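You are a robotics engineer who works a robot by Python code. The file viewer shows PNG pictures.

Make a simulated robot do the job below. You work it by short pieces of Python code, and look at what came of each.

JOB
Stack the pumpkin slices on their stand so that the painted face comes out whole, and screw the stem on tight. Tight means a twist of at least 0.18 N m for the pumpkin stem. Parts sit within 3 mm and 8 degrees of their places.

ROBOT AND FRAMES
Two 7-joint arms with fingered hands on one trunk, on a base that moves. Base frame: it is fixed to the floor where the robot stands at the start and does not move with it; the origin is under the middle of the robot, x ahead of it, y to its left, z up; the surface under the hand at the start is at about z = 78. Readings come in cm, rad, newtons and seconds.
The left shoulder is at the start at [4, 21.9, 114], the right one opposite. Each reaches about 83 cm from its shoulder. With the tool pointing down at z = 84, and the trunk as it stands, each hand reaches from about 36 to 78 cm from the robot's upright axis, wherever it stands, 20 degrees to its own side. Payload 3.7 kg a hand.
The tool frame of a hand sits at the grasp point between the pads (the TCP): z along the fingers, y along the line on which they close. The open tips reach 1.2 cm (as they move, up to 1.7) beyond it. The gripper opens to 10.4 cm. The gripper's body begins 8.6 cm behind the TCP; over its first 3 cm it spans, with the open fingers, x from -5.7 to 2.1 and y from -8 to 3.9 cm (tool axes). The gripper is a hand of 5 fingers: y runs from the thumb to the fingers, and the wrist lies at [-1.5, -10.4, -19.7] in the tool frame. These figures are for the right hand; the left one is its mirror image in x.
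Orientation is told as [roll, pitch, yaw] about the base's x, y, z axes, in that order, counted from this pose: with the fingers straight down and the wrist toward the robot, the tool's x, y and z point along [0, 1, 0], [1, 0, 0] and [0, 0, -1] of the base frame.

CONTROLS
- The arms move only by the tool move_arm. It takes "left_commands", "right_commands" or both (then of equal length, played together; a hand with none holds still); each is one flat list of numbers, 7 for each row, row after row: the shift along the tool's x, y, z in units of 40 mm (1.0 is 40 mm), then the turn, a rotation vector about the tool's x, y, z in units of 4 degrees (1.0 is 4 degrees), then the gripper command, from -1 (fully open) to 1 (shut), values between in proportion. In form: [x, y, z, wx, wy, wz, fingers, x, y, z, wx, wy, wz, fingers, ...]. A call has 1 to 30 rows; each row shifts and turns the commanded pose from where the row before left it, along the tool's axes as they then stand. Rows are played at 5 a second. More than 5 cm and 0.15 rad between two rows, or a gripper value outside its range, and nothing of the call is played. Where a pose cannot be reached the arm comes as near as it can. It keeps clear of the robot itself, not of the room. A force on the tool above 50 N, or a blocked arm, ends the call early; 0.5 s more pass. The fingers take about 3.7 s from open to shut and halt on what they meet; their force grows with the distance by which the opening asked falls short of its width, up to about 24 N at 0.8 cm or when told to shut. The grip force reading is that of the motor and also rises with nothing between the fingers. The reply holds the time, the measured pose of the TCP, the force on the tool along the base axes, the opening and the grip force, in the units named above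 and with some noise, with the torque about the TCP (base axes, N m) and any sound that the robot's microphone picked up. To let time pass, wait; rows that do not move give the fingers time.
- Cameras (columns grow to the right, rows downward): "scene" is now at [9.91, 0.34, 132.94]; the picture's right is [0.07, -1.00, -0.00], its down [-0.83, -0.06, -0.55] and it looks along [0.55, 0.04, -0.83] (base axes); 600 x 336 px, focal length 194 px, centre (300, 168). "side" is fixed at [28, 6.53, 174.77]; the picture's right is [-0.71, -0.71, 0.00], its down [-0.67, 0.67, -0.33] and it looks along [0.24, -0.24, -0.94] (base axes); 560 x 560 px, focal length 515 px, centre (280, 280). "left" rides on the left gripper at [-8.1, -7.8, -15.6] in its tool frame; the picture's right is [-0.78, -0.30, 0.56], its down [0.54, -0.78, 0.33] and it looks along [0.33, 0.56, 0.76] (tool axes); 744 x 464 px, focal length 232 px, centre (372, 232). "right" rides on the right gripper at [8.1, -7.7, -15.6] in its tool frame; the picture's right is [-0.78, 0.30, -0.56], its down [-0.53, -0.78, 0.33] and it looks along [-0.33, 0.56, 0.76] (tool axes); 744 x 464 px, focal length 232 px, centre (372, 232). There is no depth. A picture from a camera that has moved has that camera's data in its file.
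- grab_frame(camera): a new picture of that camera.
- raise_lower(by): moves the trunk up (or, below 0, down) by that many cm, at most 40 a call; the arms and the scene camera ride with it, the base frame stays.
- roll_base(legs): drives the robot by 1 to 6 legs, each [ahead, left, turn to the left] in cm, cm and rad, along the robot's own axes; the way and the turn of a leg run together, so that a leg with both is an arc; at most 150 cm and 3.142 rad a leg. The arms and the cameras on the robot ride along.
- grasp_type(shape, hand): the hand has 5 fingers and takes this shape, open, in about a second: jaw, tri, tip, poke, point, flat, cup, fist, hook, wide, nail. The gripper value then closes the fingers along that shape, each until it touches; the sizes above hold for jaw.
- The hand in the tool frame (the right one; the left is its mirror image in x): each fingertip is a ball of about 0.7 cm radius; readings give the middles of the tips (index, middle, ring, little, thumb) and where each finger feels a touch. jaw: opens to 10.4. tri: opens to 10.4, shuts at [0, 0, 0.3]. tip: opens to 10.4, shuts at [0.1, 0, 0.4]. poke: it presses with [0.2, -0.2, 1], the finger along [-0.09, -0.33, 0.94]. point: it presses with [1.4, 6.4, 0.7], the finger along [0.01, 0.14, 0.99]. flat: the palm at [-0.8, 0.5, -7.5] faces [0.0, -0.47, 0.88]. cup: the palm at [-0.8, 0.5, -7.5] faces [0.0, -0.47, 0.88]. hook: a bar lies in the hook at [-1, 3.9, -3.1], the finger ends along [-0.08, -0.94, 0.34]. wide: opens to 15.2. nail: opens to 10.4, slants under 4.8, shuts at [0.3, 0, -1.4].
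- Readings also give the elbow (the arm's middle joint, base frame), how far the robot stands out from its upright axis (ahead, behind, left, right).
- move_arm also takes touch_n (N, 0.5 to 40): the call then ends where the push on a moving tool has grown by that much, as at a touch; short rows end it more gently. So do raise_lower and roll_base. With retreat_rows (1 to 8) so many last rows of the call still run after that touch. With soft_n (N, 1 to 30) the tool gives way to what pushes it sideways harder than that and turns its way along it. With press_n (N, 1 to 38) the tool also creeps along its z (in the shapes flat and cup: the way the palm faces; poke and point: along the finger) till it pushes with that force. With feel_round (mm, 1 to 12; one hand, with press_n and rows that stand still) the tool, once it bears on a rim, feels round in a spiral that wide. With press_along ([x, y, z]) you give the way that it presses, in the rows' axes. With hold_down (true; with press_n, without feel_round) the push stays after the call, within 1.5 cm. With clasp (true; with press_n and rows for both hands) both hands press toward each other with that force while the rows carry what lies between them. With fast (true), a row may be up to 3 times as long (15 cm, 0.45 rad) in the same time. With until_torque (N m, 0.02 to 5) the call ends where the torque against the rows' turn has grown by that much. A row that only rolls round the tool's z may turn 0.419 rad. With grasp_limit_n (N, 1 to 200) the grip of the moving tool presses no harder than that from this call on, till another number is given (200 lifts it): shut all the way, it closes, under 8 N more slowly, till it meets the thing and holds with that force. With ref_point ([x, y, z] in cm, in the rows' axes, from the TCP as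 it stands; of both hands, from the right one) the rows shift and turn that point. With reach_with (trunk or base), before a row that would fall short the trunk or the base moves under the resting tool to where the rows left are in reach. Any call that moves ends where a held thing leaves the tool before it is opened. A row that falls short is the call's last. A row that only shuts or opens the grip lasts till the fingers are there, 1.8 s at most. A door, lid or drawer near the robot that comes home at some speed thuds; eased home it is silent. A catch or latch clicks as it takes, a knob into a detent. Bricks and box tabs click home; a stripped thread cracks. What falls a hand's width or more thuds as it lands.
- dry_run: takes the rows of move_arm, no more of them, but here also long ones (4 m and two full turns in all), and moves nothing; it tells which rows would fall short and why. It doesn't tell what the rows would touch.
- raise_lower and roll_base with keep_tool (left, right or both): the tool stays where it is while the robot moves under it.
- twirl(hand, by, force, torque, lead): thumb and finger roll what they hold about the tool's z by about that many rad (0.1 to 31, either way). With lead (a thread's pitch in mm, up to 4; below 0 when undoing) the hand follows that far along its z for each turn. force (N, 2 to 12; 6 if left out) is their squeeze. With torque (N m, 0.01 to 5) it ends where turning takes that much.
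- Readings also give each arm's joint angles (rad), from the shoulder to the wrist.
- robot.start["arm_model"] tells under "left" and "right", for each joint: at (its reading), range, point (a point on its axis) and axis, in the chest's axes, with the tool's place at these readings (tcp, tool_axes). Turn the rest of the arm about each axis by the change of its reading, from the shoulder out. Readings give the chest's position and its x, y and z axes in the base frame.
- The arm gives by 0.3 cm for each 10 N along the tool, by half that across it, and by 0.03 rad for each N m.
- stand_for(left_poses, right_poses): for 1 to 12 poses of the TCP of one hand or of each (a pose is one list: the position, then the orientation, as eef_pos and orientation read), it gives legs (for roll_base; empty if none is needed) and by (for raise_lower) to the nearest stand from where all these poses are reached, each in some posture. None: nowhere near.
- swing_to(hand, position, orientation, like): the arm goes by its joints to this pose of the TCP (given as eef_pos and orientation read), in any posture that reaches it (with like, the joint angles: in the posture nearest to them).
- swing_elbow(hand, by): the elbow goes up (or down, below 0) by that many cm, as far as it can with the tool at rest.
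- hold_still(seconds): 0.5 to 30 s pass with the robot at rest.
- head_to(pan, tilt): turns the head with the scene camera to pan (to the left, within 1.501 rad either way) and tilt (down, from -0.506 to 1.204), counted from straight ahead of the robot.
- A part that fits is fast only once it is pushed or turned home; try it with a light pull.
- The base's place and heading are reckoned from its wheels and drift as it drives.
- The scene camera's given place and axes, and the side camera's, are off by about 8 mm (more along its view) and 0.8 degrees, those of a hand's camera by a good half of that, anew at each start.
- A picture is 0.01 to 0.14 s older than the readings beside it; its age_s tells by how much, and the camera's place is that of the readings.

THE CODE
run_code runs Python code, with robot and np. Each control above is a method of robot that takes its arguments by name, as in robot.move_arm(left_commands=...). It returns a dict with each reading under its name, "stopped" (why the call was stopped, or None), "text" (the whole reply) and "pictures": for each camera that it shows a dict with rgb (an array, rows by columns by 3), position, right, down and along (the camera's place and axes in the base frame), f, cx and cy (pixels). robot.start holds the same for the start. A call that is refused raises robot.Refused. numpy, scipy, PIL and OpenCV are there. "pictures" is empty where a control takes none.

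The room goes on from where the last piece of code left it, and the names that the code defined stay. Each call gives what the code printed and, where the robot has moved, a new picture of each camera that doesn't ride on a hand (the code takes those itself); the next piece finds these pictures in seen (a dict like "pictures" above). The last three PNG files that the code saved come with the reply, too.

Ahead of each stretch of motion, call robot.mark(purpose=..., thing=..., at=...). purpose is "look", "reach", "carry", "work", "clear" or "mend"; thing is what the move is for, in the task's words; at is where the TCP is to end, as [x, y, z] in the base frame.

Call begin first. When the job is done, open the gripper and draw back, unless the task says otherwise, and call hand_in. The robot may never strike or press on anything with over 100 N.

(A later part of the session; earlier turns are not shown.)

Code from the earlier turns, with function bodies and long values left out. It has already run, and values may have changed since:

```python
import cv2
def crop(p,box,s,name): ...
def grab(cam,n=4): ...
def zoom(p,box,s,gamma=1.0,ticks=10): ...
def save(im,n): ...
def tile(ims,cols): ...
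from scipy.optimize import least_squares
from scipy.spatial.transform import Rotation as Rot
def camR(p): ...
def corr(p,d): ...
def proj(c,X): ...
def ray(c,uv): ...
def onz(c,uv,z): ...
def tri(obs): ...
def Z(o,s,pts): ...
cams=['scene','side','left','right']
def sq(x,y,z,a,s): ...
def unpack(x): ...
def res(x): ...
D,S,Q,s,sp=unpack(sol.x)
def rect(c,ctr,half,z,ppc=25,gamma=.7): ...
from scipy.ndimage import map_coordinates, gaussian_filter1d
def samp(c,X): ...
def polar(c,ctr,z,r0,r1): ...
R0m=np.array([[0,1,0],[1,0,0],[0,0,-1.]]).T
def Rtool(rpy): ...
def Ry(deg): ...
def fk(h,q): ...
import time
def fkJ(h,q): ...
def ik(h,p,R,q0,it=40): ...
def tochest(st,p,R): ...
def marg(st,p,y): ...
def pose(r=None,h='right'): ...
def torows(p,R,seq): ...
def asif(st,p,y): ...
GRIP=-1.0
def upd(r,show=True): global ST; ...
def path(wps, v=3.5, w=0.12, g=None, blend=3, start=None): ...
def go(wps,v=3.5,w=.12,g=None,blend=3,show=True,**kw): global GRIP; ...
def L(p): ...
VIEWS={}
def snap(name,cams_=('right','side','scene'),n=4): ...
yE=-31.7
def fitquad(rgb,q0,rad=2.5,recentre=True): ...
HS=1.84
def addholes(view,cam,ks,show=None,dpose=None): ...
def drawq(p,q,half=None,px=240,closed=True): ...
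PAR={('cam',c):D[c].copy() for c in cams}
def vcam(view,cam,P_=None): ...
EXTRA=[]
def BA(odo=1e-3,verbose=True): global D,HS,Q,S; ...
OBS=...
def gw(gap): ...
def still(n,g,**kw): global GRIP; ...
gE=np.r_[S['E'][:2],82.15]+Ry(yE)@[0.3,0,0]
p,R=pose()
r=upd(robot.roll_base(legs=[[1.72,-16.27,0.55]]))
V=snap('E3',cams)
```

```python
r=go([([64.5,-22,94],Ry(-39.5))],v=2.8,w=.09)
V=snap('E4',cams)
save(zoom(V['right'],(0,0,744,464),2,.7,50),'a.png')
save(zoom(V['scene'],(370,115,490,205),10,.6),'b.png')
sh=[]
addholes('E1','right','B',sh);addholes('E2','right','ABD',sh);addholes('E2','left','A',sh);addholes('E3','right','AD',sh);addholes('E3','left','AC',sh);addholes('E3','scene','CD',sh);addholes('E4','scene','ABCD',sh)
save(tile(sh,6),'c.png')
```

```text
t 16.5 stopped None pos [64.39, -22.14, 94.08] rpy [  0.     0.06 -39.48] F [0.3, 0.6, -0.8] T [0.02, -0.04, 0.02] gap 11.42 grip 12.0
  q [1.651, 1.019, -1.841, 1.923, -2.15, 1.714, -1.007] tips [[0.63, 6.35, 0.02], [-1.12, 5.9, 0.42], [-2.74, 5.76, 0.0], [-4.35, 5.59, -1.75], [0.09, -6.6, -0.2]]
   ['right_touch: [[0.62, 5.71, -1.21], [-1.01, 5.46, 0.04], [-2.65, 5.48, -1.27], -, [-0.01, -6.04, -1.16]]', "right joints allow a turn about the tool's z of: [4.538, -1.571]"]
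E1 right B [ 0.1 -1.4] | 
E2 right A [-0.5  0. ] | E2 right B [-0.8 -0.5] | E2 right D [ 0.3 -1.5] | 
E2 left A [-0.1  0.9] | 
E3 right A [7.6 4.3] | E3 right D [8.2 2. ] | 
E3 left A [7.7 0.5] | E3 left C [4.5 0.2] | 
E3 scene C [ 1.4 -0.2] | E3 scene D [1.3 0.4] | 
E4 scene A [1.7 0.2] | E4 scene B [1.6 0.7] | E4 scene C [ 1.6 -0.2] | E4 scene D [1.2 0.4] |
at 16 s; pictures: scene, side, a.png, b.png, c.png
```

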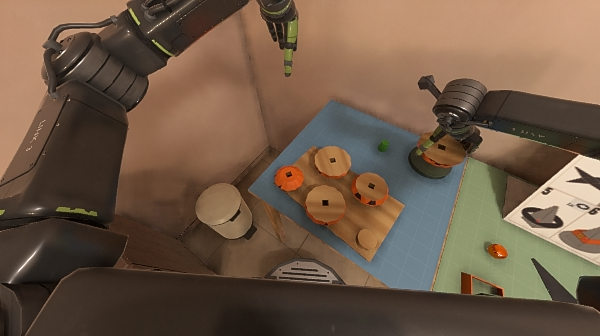

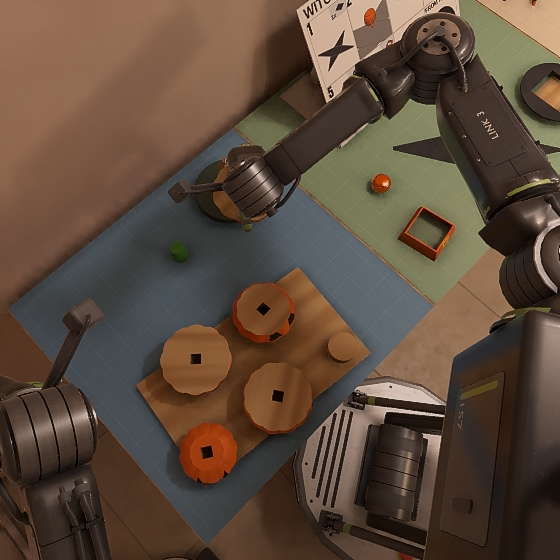

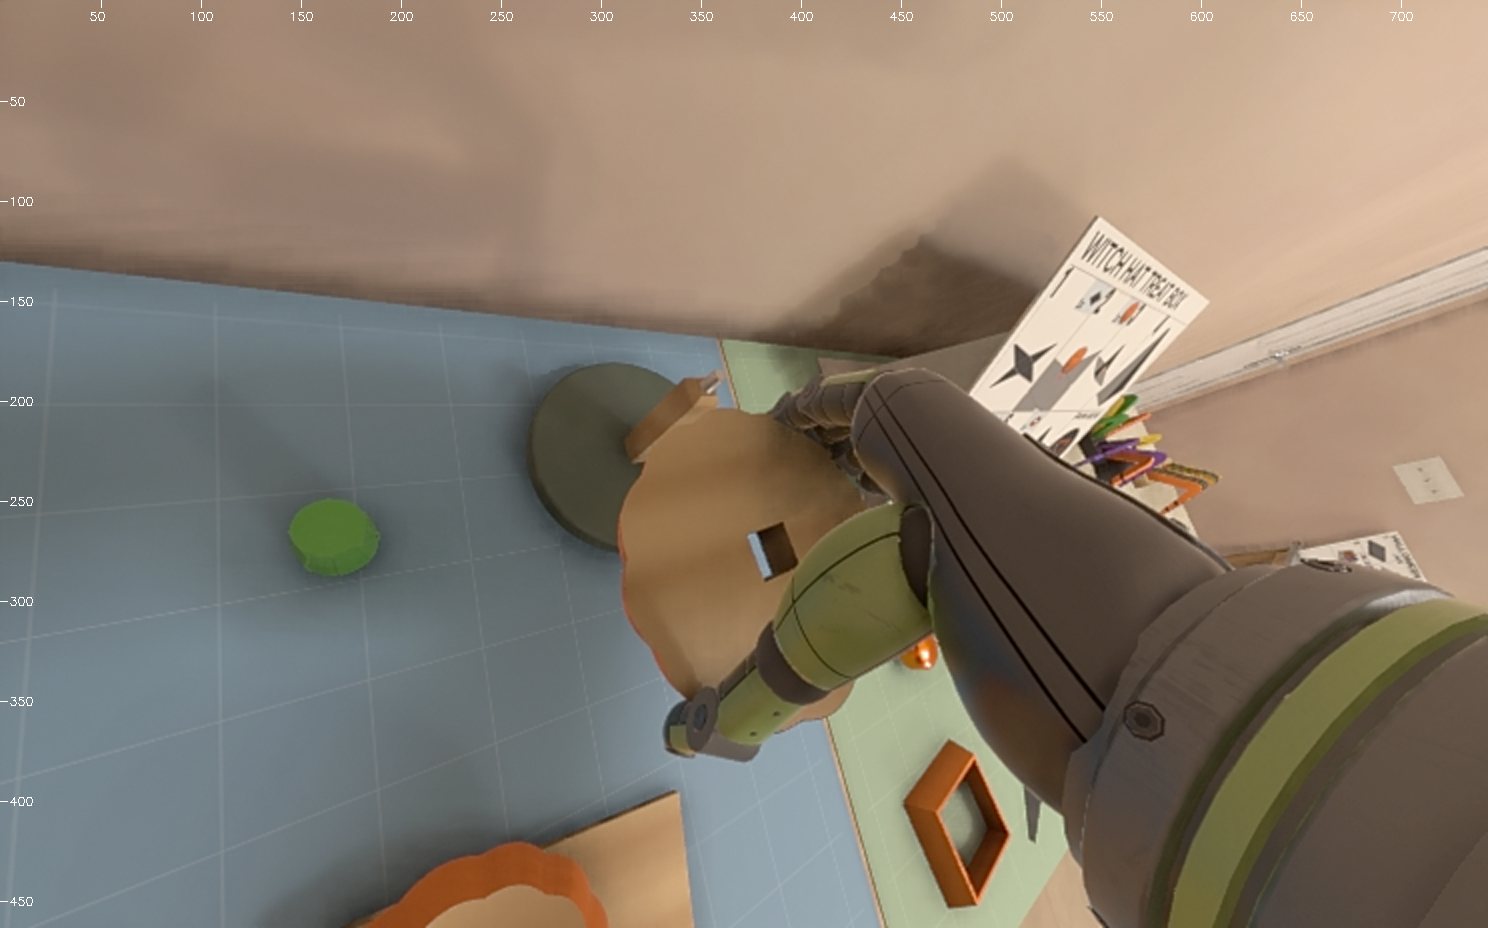

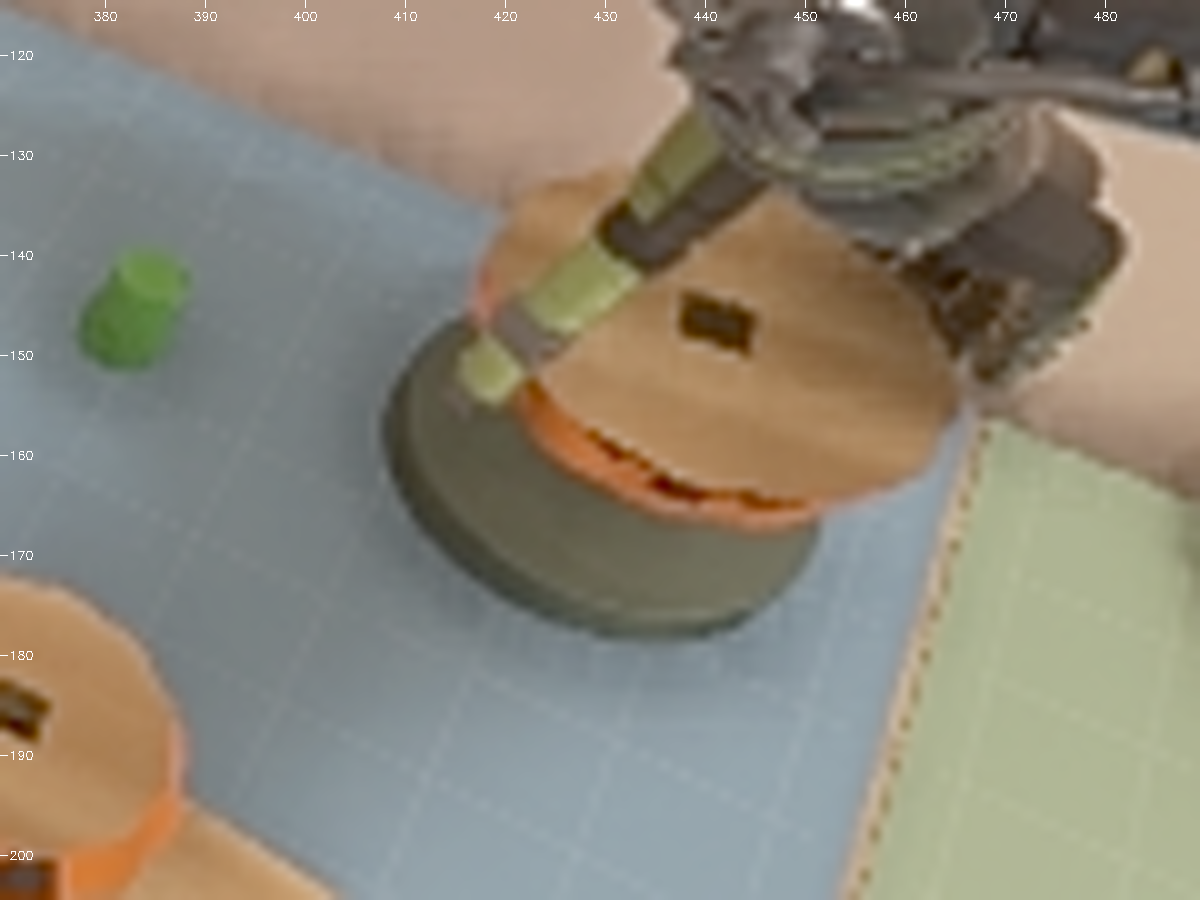

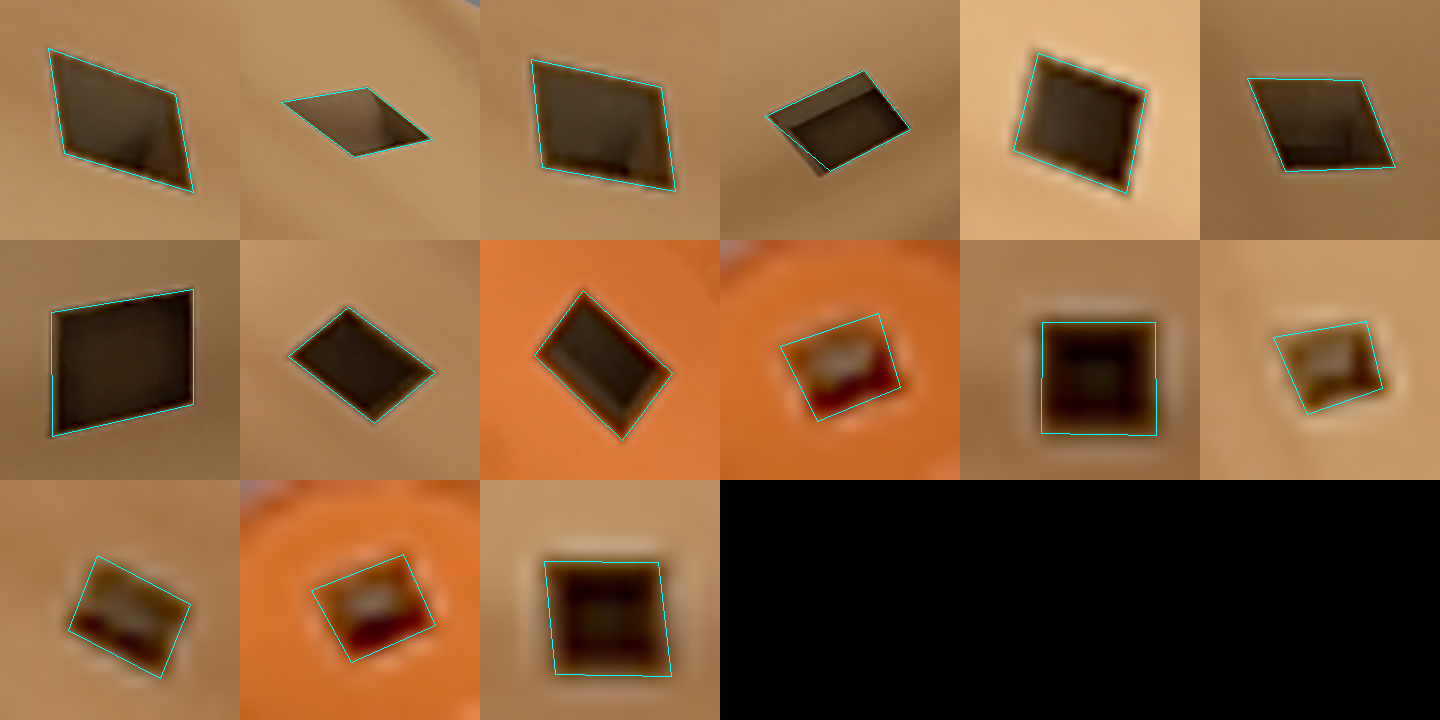

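```python
OBS=[o for o in OBS if o[:4]!=('E2','right','sq','D')]
save(tile([zoom(VIEWS['E4']['right'],(305,178,370,238),11,.7),zoom(VIEWS['E3']['right'],(435,135,505,195),10,.7),zoom(VIEWS['E2']['right'],(325,0,395,75),9,.7),zoom(VIEWS['E3']['scene'],(415,128,460,168),15,.7)],2),'a.png')
```

```text
at 16 s; pictures: a.png
```

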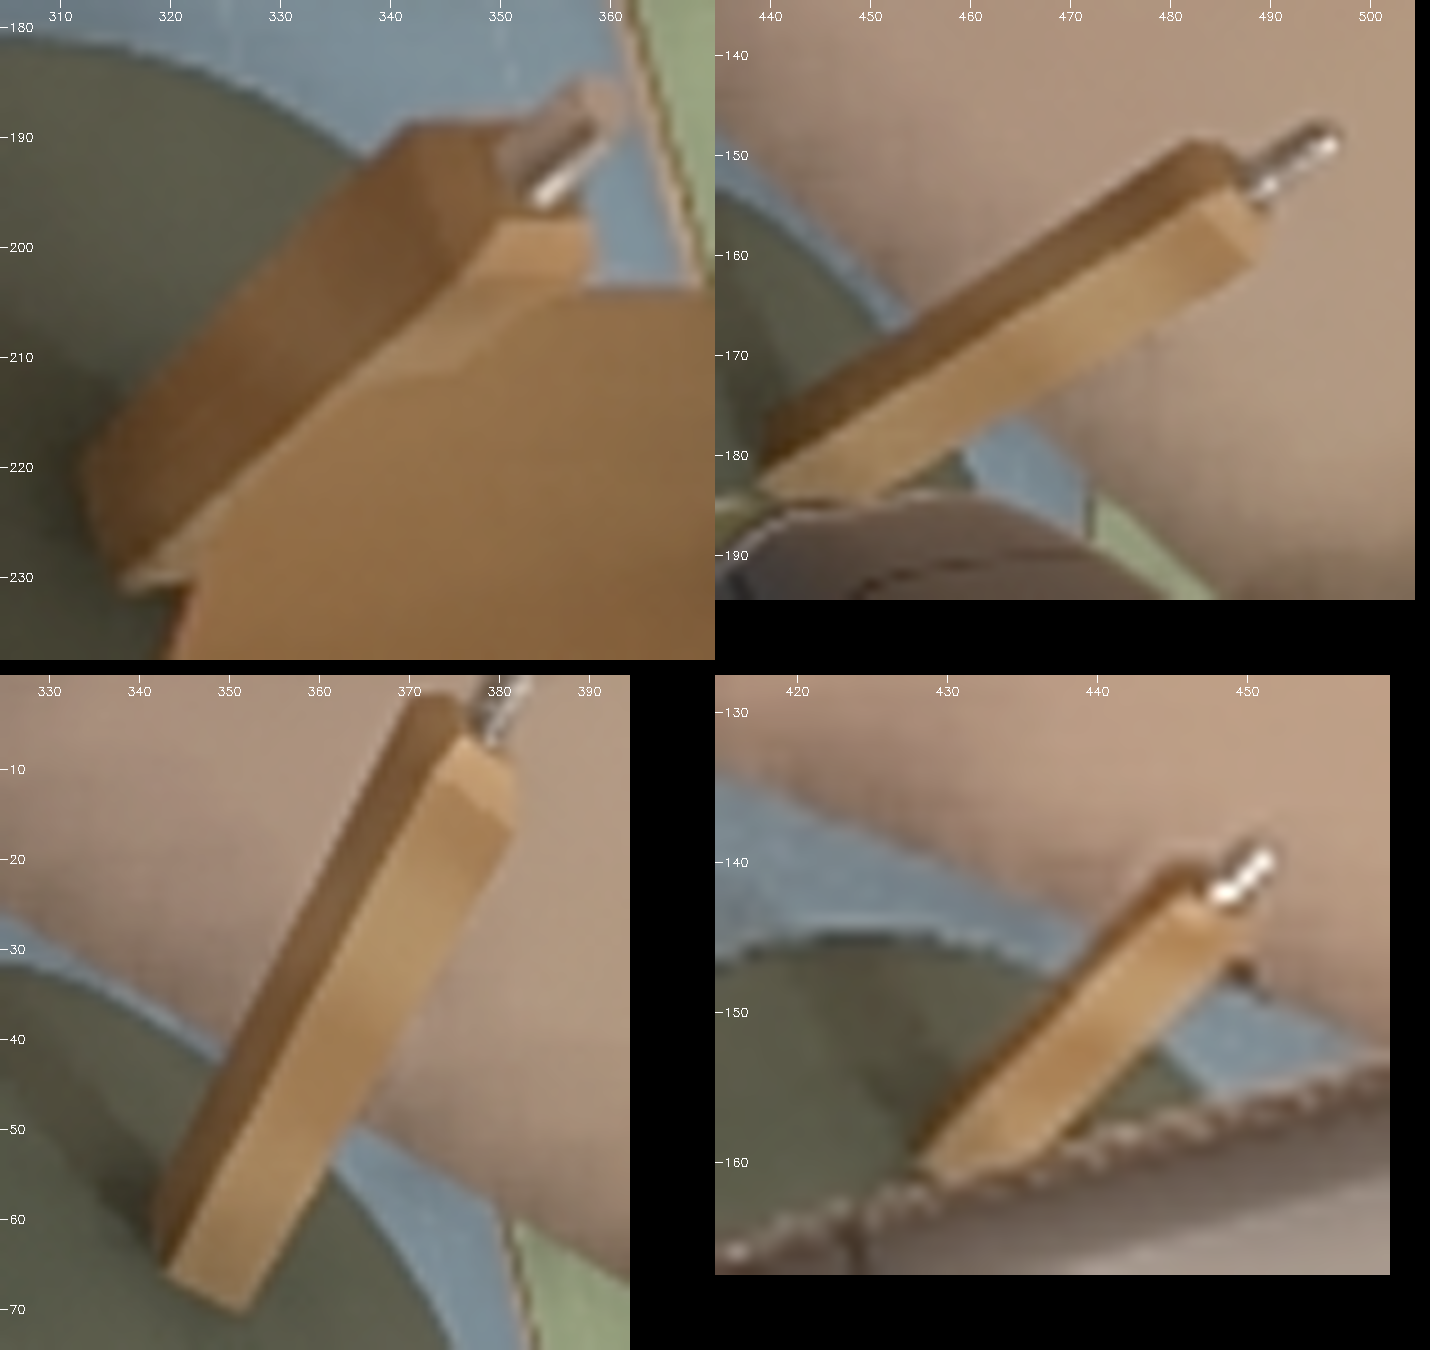

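```python
def pt(view,cam,k,uv): OBS.append((view,cam,'pt',k,None,np.array(uv,float)))
z4=lambda p:Z((305,178),11,p); z3=lambda p:Z((435,135),10,np.array(p)-[715,0]); z2=lambda p:Z((325,0),9,np.array(p)-[0,675]); zl=lambda p:Z((525,65),5,np.array(p)-[0,738])
OBS.append(('E4','right','sq','P',[0,1],z4([(76,458),(119,593)])))
OBS.append(('E2','right','sq','P',[0,1,2],z2([(152,1222),(163,1276),(244,1317)])))
pt('E4','right','tip',z4((597,101)));pt('E3','right','tip',z3((1329,138)));pt('E3','scene','tip',Z((415,128),15,(1265-715,849-675)))
pt('E4','right','sh0',z4((405,124)));pt('E4','right','sh1',z4((448,277)))
pt('E3','right','sh0',z3((1190,141)));pt('E3','right','sh1',z3((1190,209)));pt('E3','right','sh2',z3((1254,268)))
pt('E2','right','sh0',z2((410,692)));pt('E2','right','sh1',z2((431,777)));pt('E2','right','sh2',z2((514,830)))
pt('0','left','sh0',zl((313,872)));pt('0','left','sh1',zl((374,895)));pt('0','left','sh2',zl((441,866)))
pt('E4','right','bfr',np.array((679,791))/2);pt('E3','right','bfl',np.array((328,156))/2);pt('E2','right','bfr',np.array((702,344))/2);pt('E1','right','bfr',Z((220,130),4,(629,62)));pt('E3','left','bfl',np.array((762,439))/1.5)
pt('E4','right','stem',np.array((329,529))/2);pt('E3','right','stem',np.array((759,262))/2);pt('E3','left','stem',np.array((1052,296))/1.5)
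for i in range(3): PAR['pt','sh%d'%i]=sq(*S['P'][:2],89,S['P'][3],1.78)[i]
def ex1(P_):
    s_=P_['sq','P']; return (sq(*s_[:2],P_['pt','sh1'][2],s_[3],P_['size',0][1])[:3]-[P_['pt','sh%d'%i] for i in range(3)])/.005
EXTRA.append(ex1)
t0=time.time();BA(odo=1.0);print(time.time()-t0)
def inhand(view,q0,ztool,recentre=False,rad=2.5):
    c=corr(VIEWS[view]['right'],D['right']); p,R=pose(VIEWS[view]['st']); q=fitquad(c['rgb'],q0,rad,recentre)
    ct=dict(c,pos=CT[0],R=CT[1]); X=onz(ct,q,ztool); e=np.roll(X,-1,0)-X; a=np.angle(np.exp(4j*np.arctan2(e[:,0],e[:,1])).mean())/4
    print(view,'centre in tool',X.mean(0),'sides',np.linalg.norm(e,axis=1),'yaw rel',np.degrees(a).round(1)); return X.mean(0),a,q
def camtool():
    o=[]
    for v in VIEWS.values():
        c=corr(v['right'],D['right']); p,R=pose(v['st']); o.append((R.T@(c['pos']-p),R.T@c['R']))
    return np.mean([a for a,b in o],0),Rot.from_matrix([b for a,b in o]).mean().as_matrix(),np.array([a for a,b in o])
CT=camtool(); print(CT[2])
q0=Z((220,130),4,[(619,546),(688,522),(718,607),(652,640)])
h1=inhand('E1',q0,-1.27); h4=inhand('E4',q0,-1.2)
save(tile([drawq(VIEWS['E1']['right'],h1[2],px=600),drawq(VIEWS['E4']['right'],h4[2],px=600)],2),'a.png')
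```

```text
big E2 left A [-1.6 -2.6  0.   0.1  1.1  1.   1.2 -0.5]
big E3 right A [ 1.6 -0.8  2.8 -1.2  1.  -2.5  1.6 -1.4]
big E3 right D [ 4.7  1.4  3.1  0.6  4.5 -1.1  2.3 -0.3]
big E3 left A [-3.6 -0.4 -3.4  0.6 -3.8  0.1 -3.  -0.5]
big E3 left C [2.  0.2 2.2 1.3 2.5 1.2 2.5 0. ]
big E3 right tip [ 3.2 -3.5]
big E4 right sh0 [-4.   0.6]
big E2 right sh0 [-1.5  6.4]
big E2 right sh1 [-0.6  4.6]
big E2 right sh2 [-0.3  5.3]
big 0 left sh0 [-0.4  3.2]
big 0 left sh1 [-0.2  4.4]
big 0 left sh2 [ 1.7 -5.2]
big E3 right stem [ 4.7 -3.9]
big E3 left stem [-4.2 -0.7]
rms 1.3596211061964323 size [1.83  1.795] odo [-0.001 -0.004 -0.002  0.    -0.    -0.   ]
right [-0.268  0.053  0.147 -0.002  0.001  0.003] [0.169 0.143 0.191 0.002 0.002 0.002]
A [51.04   3.842 83.554] -41.8 [0.134 0.15  0.249 0.005]
B [ 49.343 -11.023  83.567] 3.4 [0.137 0.14  0.246 0.006]
C [38.027 12.893 83.567] -31.8 [0.156 0.165 0.246 0.012]
D [36.295 -2.008 83.567] 34.1 [0.152 0.146 0.246 0.006]
E [ 34.58  -16.878  83.574] 13.6 [0.162 0.144 0.246 0.008]
P [ 73.933 -24.672  79.927] 5.1 [0.141 0.168 0.269 0.018]
{'bfl': array([56.324, 14.762, 78.674]), 'bfr': array([ 52.014, -22.94 ,  78.671]), 'stem': array([70.385, -8.03 , 81.964]), 'tip': array([ 73.929, -24.676,  91.197]), 'sh0': array([ 74.749, -23.698,  89.002]), 'sh1': array([ 72.959, -23.858,  89.001]), 'sh2': array([ 73.119, -25.647,  89.001])}
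2.7292325496673584
[[  8.33   -7.724 -15.364]
 [  8.159  -7.817 -15.405]
 [  8.232  -7.661 -15.492]
 [  8.327  -7.721 -15.175]
 [  8.035  -7.83  -15.349]
 [  8.316  -7.717 -15.404]]
E1 centre in tool [-0.507  0.003 -1.27 ] sides [1.858 1.833 1.835 1.835] yaw rel -44.9
E4 centre in tool [-0.626  0.063 -1.2  ] sides [1.233 1.851 2.02  2.012] yaw rel 41.0
at 16 s; pictures: a.png
```

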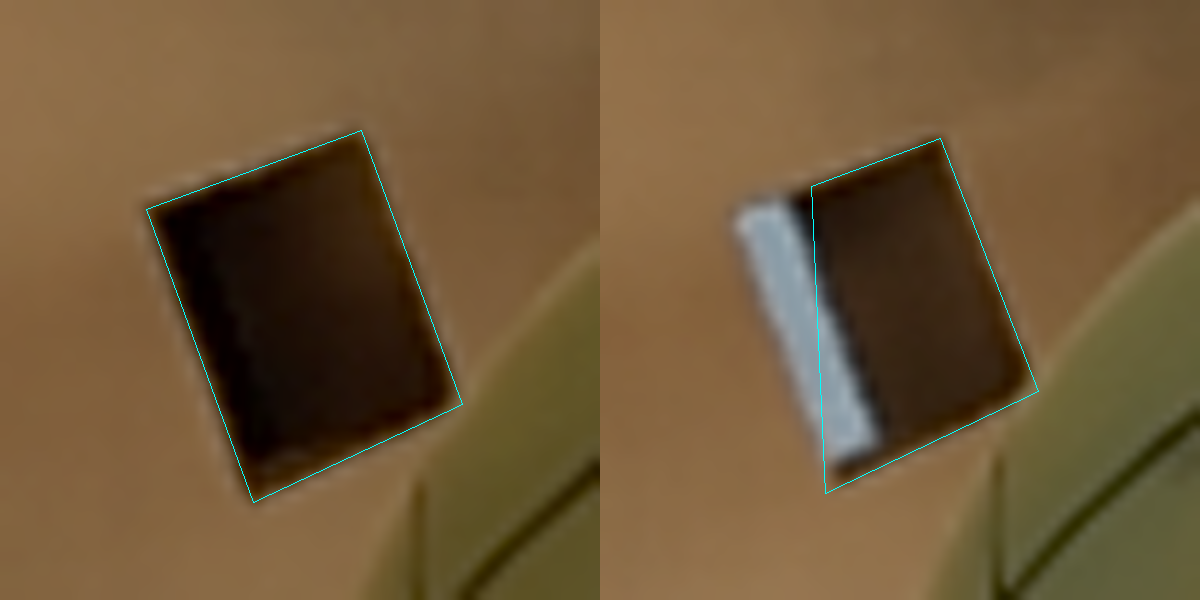

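```python
_ls=least_squares
class Sol: pass
def least_squares(f,x0,x_scale=None,max_nfev=None,**kw):
    if x_scale is None: return _ls(f,x0,**kw)
    x=x0.copy()
    for it in range(6):
        r=f(x); J=np.array([(f(x+1e-6*e)-r)/1e-6 for e in np.eye(len(x))]).T
        w=np.ones(len(r)) if it<2 else (1+(r/2)**2)**-.5
        x=x-np.linalg.lstsq(J*w[:,None],r*w,rcond=None)[0]
    s=Sol(); s.x=x; s.fun=f(x); s.jac=J; return s
BA(odo=1.0)
for i in range(5):
    p=robot.grab_frame(camera='right')['pictures']['right']; print(p['position'],p['along'])
for k,v in VIEWS.items():
    p,R=pose(v['st']); print(k,R.T@(v['right']['position']-p),R.T@v['right']['along'],PAR.get(('v',k,'right')))
```

```text
big E0 right E [-1.  -2.8  0.2  0.7 -0.3 -0.4  0.8  0.6]
big E2 left A [-2.1 -2.5 -0.3  0.2  0.9  1.   0.8 -0.6]
big E2 right P [-0.7 -2.6  0.6  0.5 -0.4 -0.8]
big 0 left sh2 [ 1.8 -8.8]
rms 0.7976128006294044 size [1.831 1.777] odo [-0.015 -0.037  0.002  0.    -0.    -0.012]
right [-0.126  0.01   0.184 -0.001  0.     0.002] [0.145 0.115 0.167 0.002 0.002 0.002]
A [51.269  3.173 83.625] -42.1 [0.102 0.108 0.221 0.004]
B [ 49.432 -11.689  83.633] 2.8 [0.093 0.098 0.219 0.005]
C [38.299 12.333 83.635] -32.2 [0.12  0.124 0.219 0.01 ]
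D [36.459 -2.541 83.632] 33.4 [0.107 0.107 0.219 0.005]
E [ 34.607 -17.405  83.638] 13.0 [0.103 0.107 0.219 0.007]
P [ 73.938 -25.575  79.973] 3.9 [0.104 0.108 0.237 0.015]
{'bfl': array([56.641, 14.06 , 78.763]), 'bfr': array([ 51.98 , -23.608,  78.764]), 'stem': array([70.53 , -8.758, 81.948]), 'tip': array([ 73.939, -25.576,  91.282]), 'sh0': array([ 74.764, -24.628,  89.363]), 'sh1': array([ 72.992, -24.749,  89.363]), 'sh2': array([ 73.113, -26.521,  89.363])}
[ 63.68 -10.95 109.77] [ 0.215 -0.611 -0.762]
[ 63.68 -10.95 109.77] [ 0.215 -0.611 -0.762]
[ 63.68 -10.95 109.77] [ 0.215 -0.611 -0.762]
[ 63.68 -10.95 109.77] [ 0.215 -0.611 -0.762]
[ 63.68 -10.95 109.77] [ 0.215 -0.611 -0.762]
0 [  8.2    -7.686 -15.642] [-0.335  0.556  0.761] [-0.001  0.012  0.01  -0.     0.001 -0.001]
E0 [  8.029  -7.779 -15.684] [-0.335  0.556  0.761] [-0.016 -0.046  0.01   0.001 -0.001 -0.   ]
E1 [  8.101  -7.622 -15.77 ] [-0.333  0.557  0.761] [-0.036  0.036  0.019 -0.001 -0.001 -0.   ]
E2 [  8.197  -7.682 -15.454] [-0.335  0.557  0.76 ] [ 0.036  0.013 -0.031 -0.001  0.     0.001]
E3 [  7.904  -7.791 -15.627] [-0.334  0.555  0.762] [ 0.009 -0.036 -0.03   0.001  0.     0.   ]
E4 [  8.186  -7.678 -15.682] [-0.335  0.555  0.762] [ 0.002  0.014  0.022 -0.    -0.     0.   ]
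at 16 s; pictures: none, as the robot has not moved
```

```python
OBS=[o for o in OBS if o[:4]!=('0','left','pt','sh2')]
BA(odo=1.0)
def camnom():
    o=[]
    for v in VIEWS.values():
        p=np.array(v['st']['right_eef_pos']);R=Rtool(v['st']['right_orientation']); o.append((R.T@(v['right']['position']-p),R.T@camR(v['right'])))
    return np.array([8.1,-7.7,-15.63]),Rot.from_matrix([b for a,b in o]).mean().as_matrix()
CN=camnom()
def posefrom(pic):
    R=camR(pic)@CN[1].T; return pic['position']-R@CN[0],R
def pose(): return posefrom(robot.grab_frame(camera='right')['pictures']['right'])
def toolcam(view,cam='right'):
    p,R=posefrom(VIEWS[view]['right']); c=vcam(view,cam) if cam=='side' else corr(VIEWS[view][cam],D[cam])
    return dict(c,pos=R.T@(c['pos']-p),R=R.T@c['R'])
def edgefind(rgb,uv,n,rad,side=0):
    oo=np.linspace(-rad,rad,int(rad*10)+1); t=np.c_[-n[:,1],n[:,0]]; I=0
    for dt in (-.8,0,.8):
        Pn=(uv+dt*t)[:,None,:]+oo[None,:,None]*n[:,None,:]
        I=I+np.stack([map_coordinates(rgb[...,i].astype(float),[Pn[...,1]-.5,Pn[...,0]-.5],order=1) for i in range(3)],-1)/3
    g=np.linalg.norm(gaussian_filter1d(I,2.5,axis=1,order=1),axis=-1)*5
    return oo[g.argmax(1)],g.max(1)
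RM=dict(E=6.07,A=6.2,D=5.86,B=4.92,C=2.85)
def lobes(Rm,th,z=0): r=Rm*(1+.0437*(np.abs(np.cos(6*th))-2/np.pi)); return np.c_[r*np.cos(th),r*np.sin(th),np.full(len(th),z)]
def sliceR(x): return Rot.from_rotvec([x[3],x[4],0]).as_matrix()@R0m.T@Rot.from_euler('z',x[5]).as_matrix()
def fitslice(view,k,x0,thr=(20,135),cams_=('right',),ring=None,zs=.1):
    # slice frame: origin top centre, z up, x away from the face; x=[pos in tool,tilt x,tilt y,yaw rel]
    x=np.array(x0,float); x0=x.copy(); Rm,zr=ring or (RM[k],0)
    th=np.radians(np.arange(*thr,2.))-x[5]; Pa=lobes(Rm,th,zr);Pb=lobes(Rm,th+1e-3,zr)
    q=sq(0,0,0,0,HS); ss=np.linspace(.2,.8,7)
    Ha=np.concatenate([q[i]+ss[:,None]*(q[(i+1)%4]-q[i]) for i in range(4)]);Hb=np.concatenate([q[i]+(ss[:,None]+.01)*(q[(i+1)%4]-q[i]) for i in range(4)])
    A_,B_=np.r_[Pa,Ha],np.r_[Pb,Hb]; c=toolcam(view); f=lambda x,M:proj(c,M@sliceR(x).T+x[:3])
    for rad in (6,4,3,2,2):
        uv=f(x,A_); t=f(x,B_)-uv; t/=np.linalg.norm(t,axis=1)[:,None]; n=np.c_[t[:,1],-t[:,0]]
        o,g=edgefind(c['rgb'],uv,n,rad); tgt=uv+o[:,None]*n; w=np.clip(g/15,0,1)
        sol=_ls(lambda y:np.r_[w*((f(y,A_)-tgt)*n).sum(1)/.5,(y[2]-x0[2])/zs,y[3:5]/.08],x,loss='cauchy'); x=sol.x
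    sd=np.sqrt(np.diag(np.linalg.inv(sol.jac.T@sol.jac)))
    print(view,k,'pos',x[:3],'tilt,yaw deg',np.degrees(x[3:]).round(1),'sd',sd[:3],np.degrees(sd[3:]).round(1))
    box=(290,180,460,380); im=zoom(c,box,4,.7,20)
    for u in f(x,np.r_[lobes(Rm,np.radians(np.arange(0,360,2.)),zr),Ha]): cv2.circle(im,tuple(((u-box[:2])*4).round().astype(int)),1,(0,255,255),-1)
    return x,im
x1,i1=fitslice('E1','E',[-.5,0,-1.27,0,0,np.radians(45)]); xh,i2=fitslice('E4','E',[-.5,0,-1.2,0,0,np.radians(45)])
save(tile([i1,i2],2),'a.png'); print(pose(),posefrom(VIEWS['E1']['right'])[0])
```

```text
big E0 right E [-1.  -2.8  0.2  0.7 -0.3 -0.4  0.8  0.6]
big E2 left A [-2.1 -2.5 -0.3  0.2  0.9  1.   0.8 -0.6]
big E2 right P [-0.8 -2.7  0.6  0.5 -0.2 -0.7]
rms 0.6997038315428845 size [1.831 1.796] odo [-0.014 -0.037  0.002  0.    -0.    -0.012]
right [-0.128  0.014  0.184 -0.001  0.001  0.002] [0.145 0.115 0.167 0.002 0.002 0.002]
A [51.268  3.168 83.624] -42.1 [0.102 0.108 0.221 0.004]
B [ 49.432 -11.692  83.632] 2.8 [0.093 0.098 0.219 0.005]
C [38.3   12.327 83.633] -32.2 [0.12  0.124 0.219 0.01 ]
D [36.459 -2.545 83.631] 33.4 [0.107 0.107 0.219 0.005]
E [ 34.607 -17.408  83.637] 13.0 [0.103 0.107 0.219 0.007]
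P [ 73.93  -25.58   79.985] 3.8 [0.104 0.108 0.237 0.015]
{'bfl': array([56.637, 14.052, 78.765]), 'bfr': array([ 51.979, -23.611,  78.766]), 'stem': array([70.526, -8.762, 81.949]), 'tip': array([ 73.933, -25.578,  91.28 ]), 'sh0': array([ 74.766, -24.624,  89.378]), 'sh1': array([ 72.975, -24.742,  89.378]), 'sh2': array([ 73.093, -26.535,  89.378])}
E1 E pos [-0.637  0.153 -1.25 ] tilt,yaw deg [-0.5 -0.7 44.6] sd [0.014 0.023 0.033] [0.4 0.4 0.3]
E4 E pos [-0.608  0.065 -1.252] tilt,yaw deg [-1.3 -2.9 45.6] sd [0.022 0.026 0.042] [0.6 0.5 0.5]
(array([ 64.445, -22.077,  94.124]), array([[ 0.636,  0.772, -0.001],
       [ 0.772, -0.636,  0.001],
       [ 0.   , -0.002, -1.   ]])) [ 34.845 -16.371  82.449]
at 16 s; pictures: a.png
```

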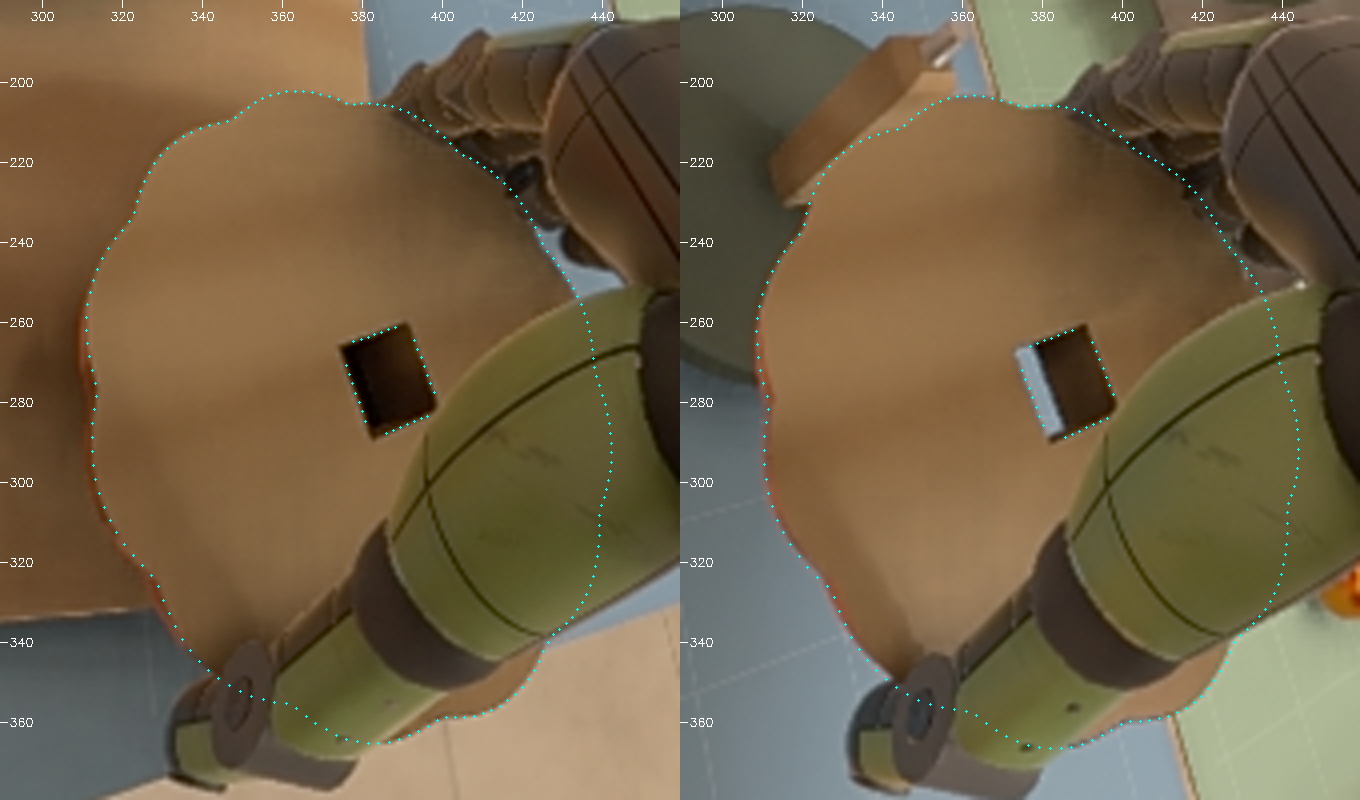

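```python
def over(xh,ztop,dxy=(0,0),dyaw=0):
    Rs=Rot.from_euler('z',S['P'][3]+np.radians(dyaw)).as_matrix(); R=Rs@sliceR(xh).T
    return np.r_[S['P'][:2]+dxy,ztop]-R@xh[:3],R
xh=np.array([-.62,.07,-1.22,0,-.01,np.radians(45)])
r=go([over(xh,94.4)],v=2.5)
r=go([over(xh,92.15)],v=.6,blend=1,touch_n=3)
V=snap('E5')
print(pose()[0],over(xh,92.15)[0])
def overlay(view,cam,box,s,pts):
    c=vcam(view,cam); im=zoom(c,box,s,.7)
    for u in proj(c,np.array(pts)): cv2.circle(im,tuple(((u-box[:2])*s).round().astype(int)),3,(0,255,255),-1)
    return im
save(tile([overlay('E5','right',(355,245,415,305),12,[Q['tip']]),overlay('E5','scene',(405,115,485,185),9,[Q['tip']])],2),'a.png')
```

```text
t 18.4 stopped None pos [74.33, -25.19, 93.14] rpy [  0.46   0.   -40.97] F [-0.4, -0.2, -0.6] T [0.0, 0.03, 0.01] gap 11.42 grip 12.4
  q [1.655, 0.972, -1.883, 1.529, -2.15, 1.497, -1.251] tips [[0.63, 6.35, 0.02], [-1.12, 5.9, 0.42], [-2.74, 5.76, 0.0], [-4.35, 5.59, -1.75], [0.09, -6.6, -0.2]]
   ['right_touch: [[0.56, 5.76, -1.26], [-1.03, 5.5, -0.03], [-2.74, 5.51, -1.3], -, [0.03, -5.96, -1.24]]', "right joints allow a turn about the tool's z of: [1.396, -1.396]"]
t 19.8 stopped None pos [73.95, -25.03, 90.89] rpy [  0.46  -0.06 -41.42] F [-0.1, 0.3, -1.3] T [-0.04, 0.0, -0.01] gap 11.42 grip 11.6
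  q [1.611, 0.965, -1.894, 1.524, -2.169, 1.468, -1.211] tips [[0.63, 6.35, 0.02], [-1.12, 5.9, 0.42], [-2.74, 5.76, 0.0], [-4.35, 5.59, -1.75], [0.09, -6.6, -0.2]]
   ['right_touch: [[0.66, 5.7, -1.16], [-1.05, 5.5, -0.08], [-2.71, 5.56, -1.35], -, [0.0, -5.95, -1.31]]', "right joints allow a turn about the tool's z of: [1.396, -1.396]"]
[ 74.176 -25.204  90.964] [ 74.293 -25.058  90.936]
at 20 s; pictures: scene, side, a.png
```

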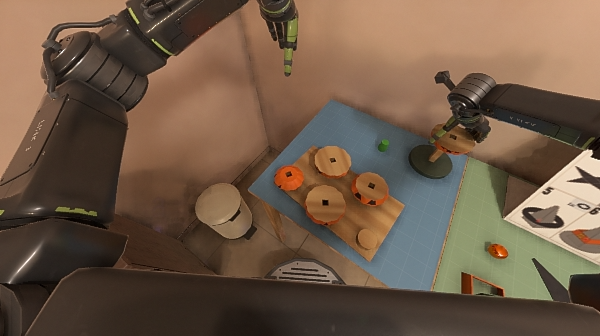

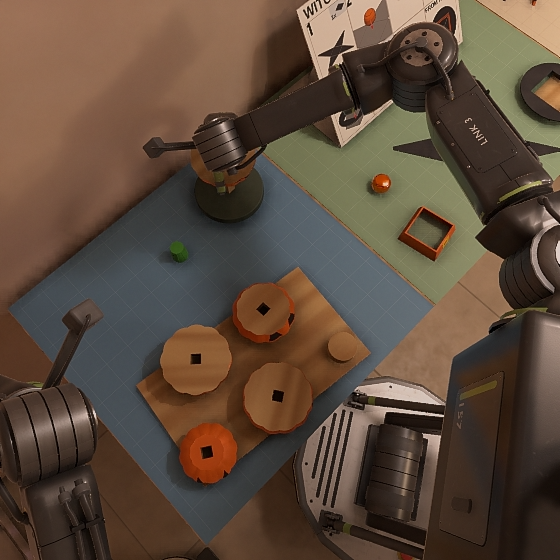

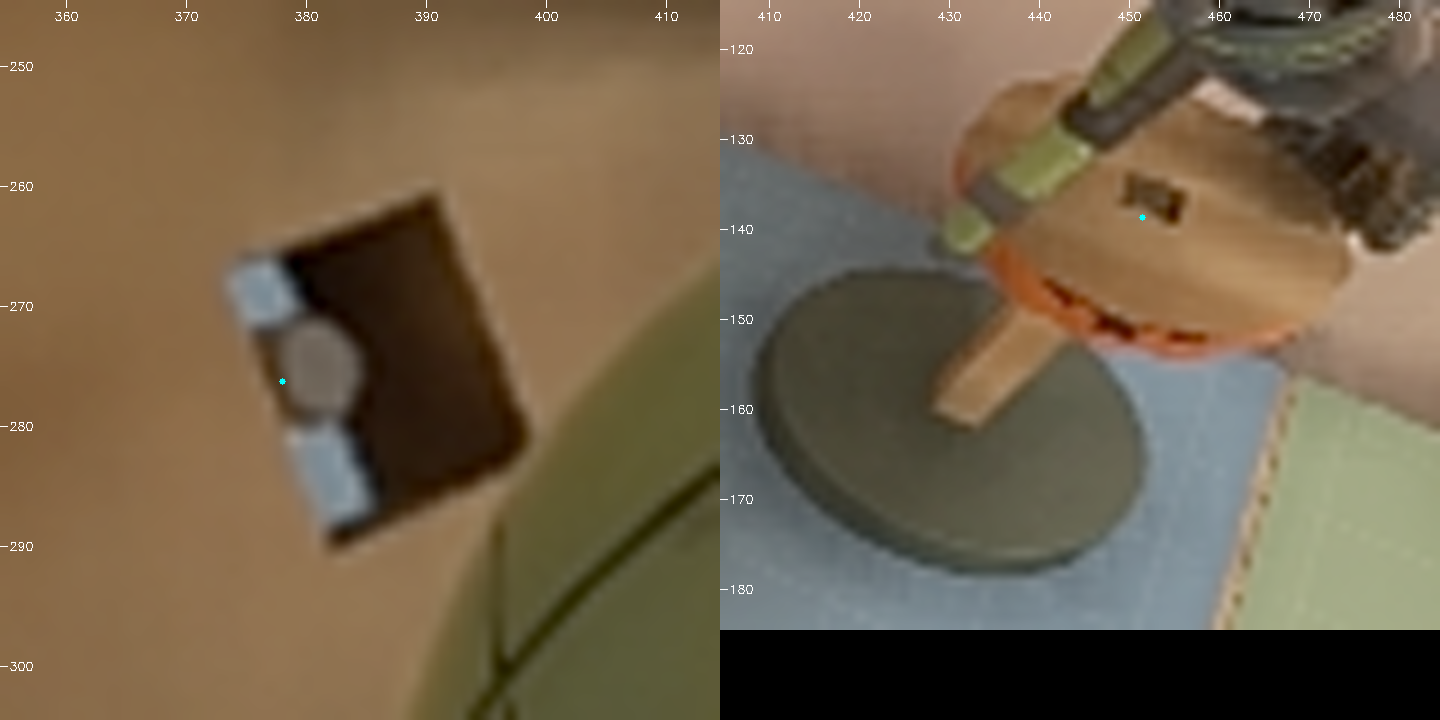

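```python
pt('E5','right','tip',Z((355,245),12,(323,368)))
OBS.append(('E5','scene','sq','P',[1,2],Z((405,115),9,[(932-720,410),(975-720,429)])))
addholes('E5','scene','ABCD')
BA(odo=1.0)
for v in ('E4','E5'):
    print(v,[onz(vcam(v,'right'),[o for o in OBS if o[:4]==(v,'right','pt','tip')][0][5],z)[0] for z in (91.3,91.5,91.7)],PAR['v',v,'right'])
p,R=pose(); print('hole top now',p+R@xh[:3])
pp=[Q['tip'],Q['sh0'],Q['sh1'],Q['sh2'],*sq(*S['P'],1.78)[:3]]
ring=[[S['P'][0]+7.15*np.cos(t),S['P'][1]+7.15*np.sin(t),S['P'][2]] for t in np.radians(np.arange(0,360,15))]
save(tile([overlay('E4','right',(305,178,370,238),10,pp),overlay('E3','right',(435,135,505,195),10,pp),overlay('E5','right',(260,230,360,340),6,pp+ring),overlay('0','left',(525,65,665,190),5,pp+ring)],2),'a.png')
```

```text
E5 scene A [-0.1 -0.3] | E5 scene B [-0.1 -0.3] | E5 scene C [-0.  -0.2] | E5 scene D [-0.2 -0.2] | 
big E0 right E [-1.  -2.9  0.2  0.6 -0.3 -0.5  0.8  0.6]
big E2 left A [-2.1 -2.5 -0.3  0.2  0.8  1.   0.8 -0.5]
big E2 right P [-0.8 -2.7  0.5  0.6 -0.3 -0.7]
rms 0.6949619096101533 size [1.833 1.799] odo [-0.028 -0.054  0.003  0.001 -0.    -0.012]
right [-0.17   0.078  0.137 -0.001  0.001  0.004] [0.144 0.109 0.166 0.002 0.002 0.002]
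A [51.242  3.173 83.607] -42.2 [0.101 0.108 0.218 0.004]
B [ 49.374 -11.705  83.614] 2.7 [0.09  0.094 0.217 0.005]
C [38.272 12.366 83.611] -32.3 [0.118 0.123 0.217 0.009]
D [36.399 -2.522 83.606] 33.3 [0.104 0.104 0.217 0.005]
E [ 34.52  -17.401  83.611] 12.8 [0.097 0.101 0.217 0.007]
P [ 73.873 -25.658  79.982] 3.6 [0.093 0.099 0.232 0.015]
{'bfl': array([56.64 , 14.062, 78.752]), 'bfr': array([ 51.899, -23.639,  78.753]), 'stem': array([70.498, -8.803, 81.947]), 'tip': array([ 73.876, -25.658,  91.307]), 'sh0': array([ 74.714, -24.703,  89.387]), 'sh1': array([ 72.919, -24.817,  89.387]), 'sh2': array([ 73.033, -26.612,  89.387])}
E4 [array([ 73.944, -25.656,  91.3  ]), array([ 73.831, -25.495,  91.5  ]), array([ 73.719, -25.334,  91.7  ])] [0.06  0.005 0.033 0.    0.001 0.   ]
E5 [array([ 73.875, -25.72 ,  91.3  ]), array([ 73.872, -25.564,  91.5  ]), array([ 73.87 , -25.409,  91.7  ])] [-0.089  0.019 -0.001 -0.    -0.001  0.   ]
hole top now [ 73.811 -25.722  92.178]
at 20 s; pictures: a.png
```

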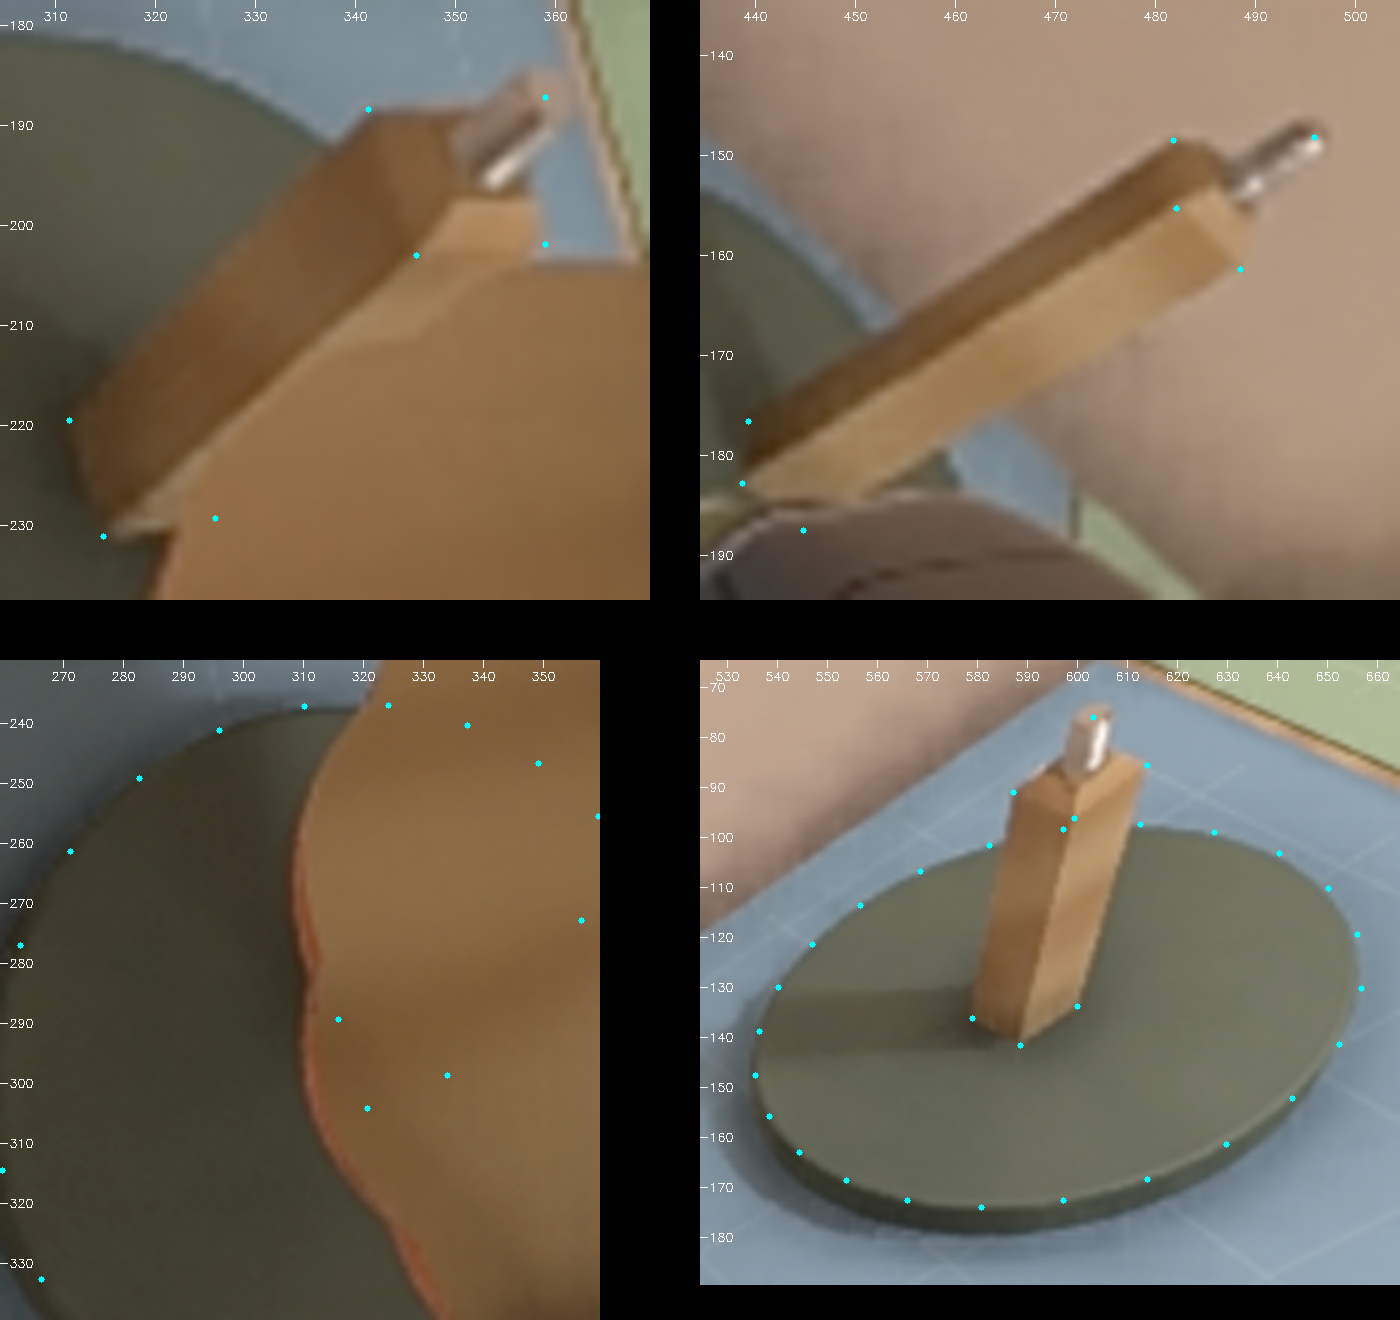

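```python
c=vcam('E5','right'); hc=onz(c,Z((355,245),12,(382,365)),92.18)[0]; dxy=S['P'][:2]-hc[:2]; print(hc,dxy)
p,R=pose()
R=Ry(-41.4)
r=go([(p+[*dxy,-.6],R),(p+[*dxy,-10.5],R)],v=.5,blend=1,touch_n=5)
V=snap('E6'); print(pose()[0])
save(tile([overlay('E6','right',(290,180,460,380),4,[Q['tip']]),overlay('E6','scene',(395,115,485,195),9,[Q['tip']])],2),'a.png')
```

```text
[ 73.771 -25.501  92.18 ] [ 0.103 -0.156]
t 22.4 stopped stopped in row 11 (right hand): the force on the tool changed by as much as was asked; the commanded pose now lies on the row's line, as far along as the tool got pos [74.23, -25.18, 86.51] rpy [  0.29   0.11 -41.42] F [-0.9, 2.1, -2.5] T [-0.01, -0.03, 0.01] gap 11.44 grip 11.9
  q [1.522, 0.932, -1.908, 1.459, -2.203, 1.386, -1.176] tips [[0.59, 6.23, 0.02], [-1.12, 5.9, 0.42], [-2.8, 5.83, -0.05], [-4.35, 5.59, -1.75], [0.1, -6.62, -0.18]]
   ['right_touch: [[0.62, 5.66, -1.19], [-1.06, 5.47, -0.04], [-2.65, 5.47, -1.34], -, [-0.02, -6.12, -1.21]]', "right joints allow a turn about the tool's z of: [1.222, -1.222]", "stopped in row 11 (right hand): the force on the tool changed by as much as was asked; the commanded pose now lies on the row's line, as far along as the tool got"]
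[ 74.329 -25.206  86.519]
at 22 s; pictures: scene, side, a.png
```

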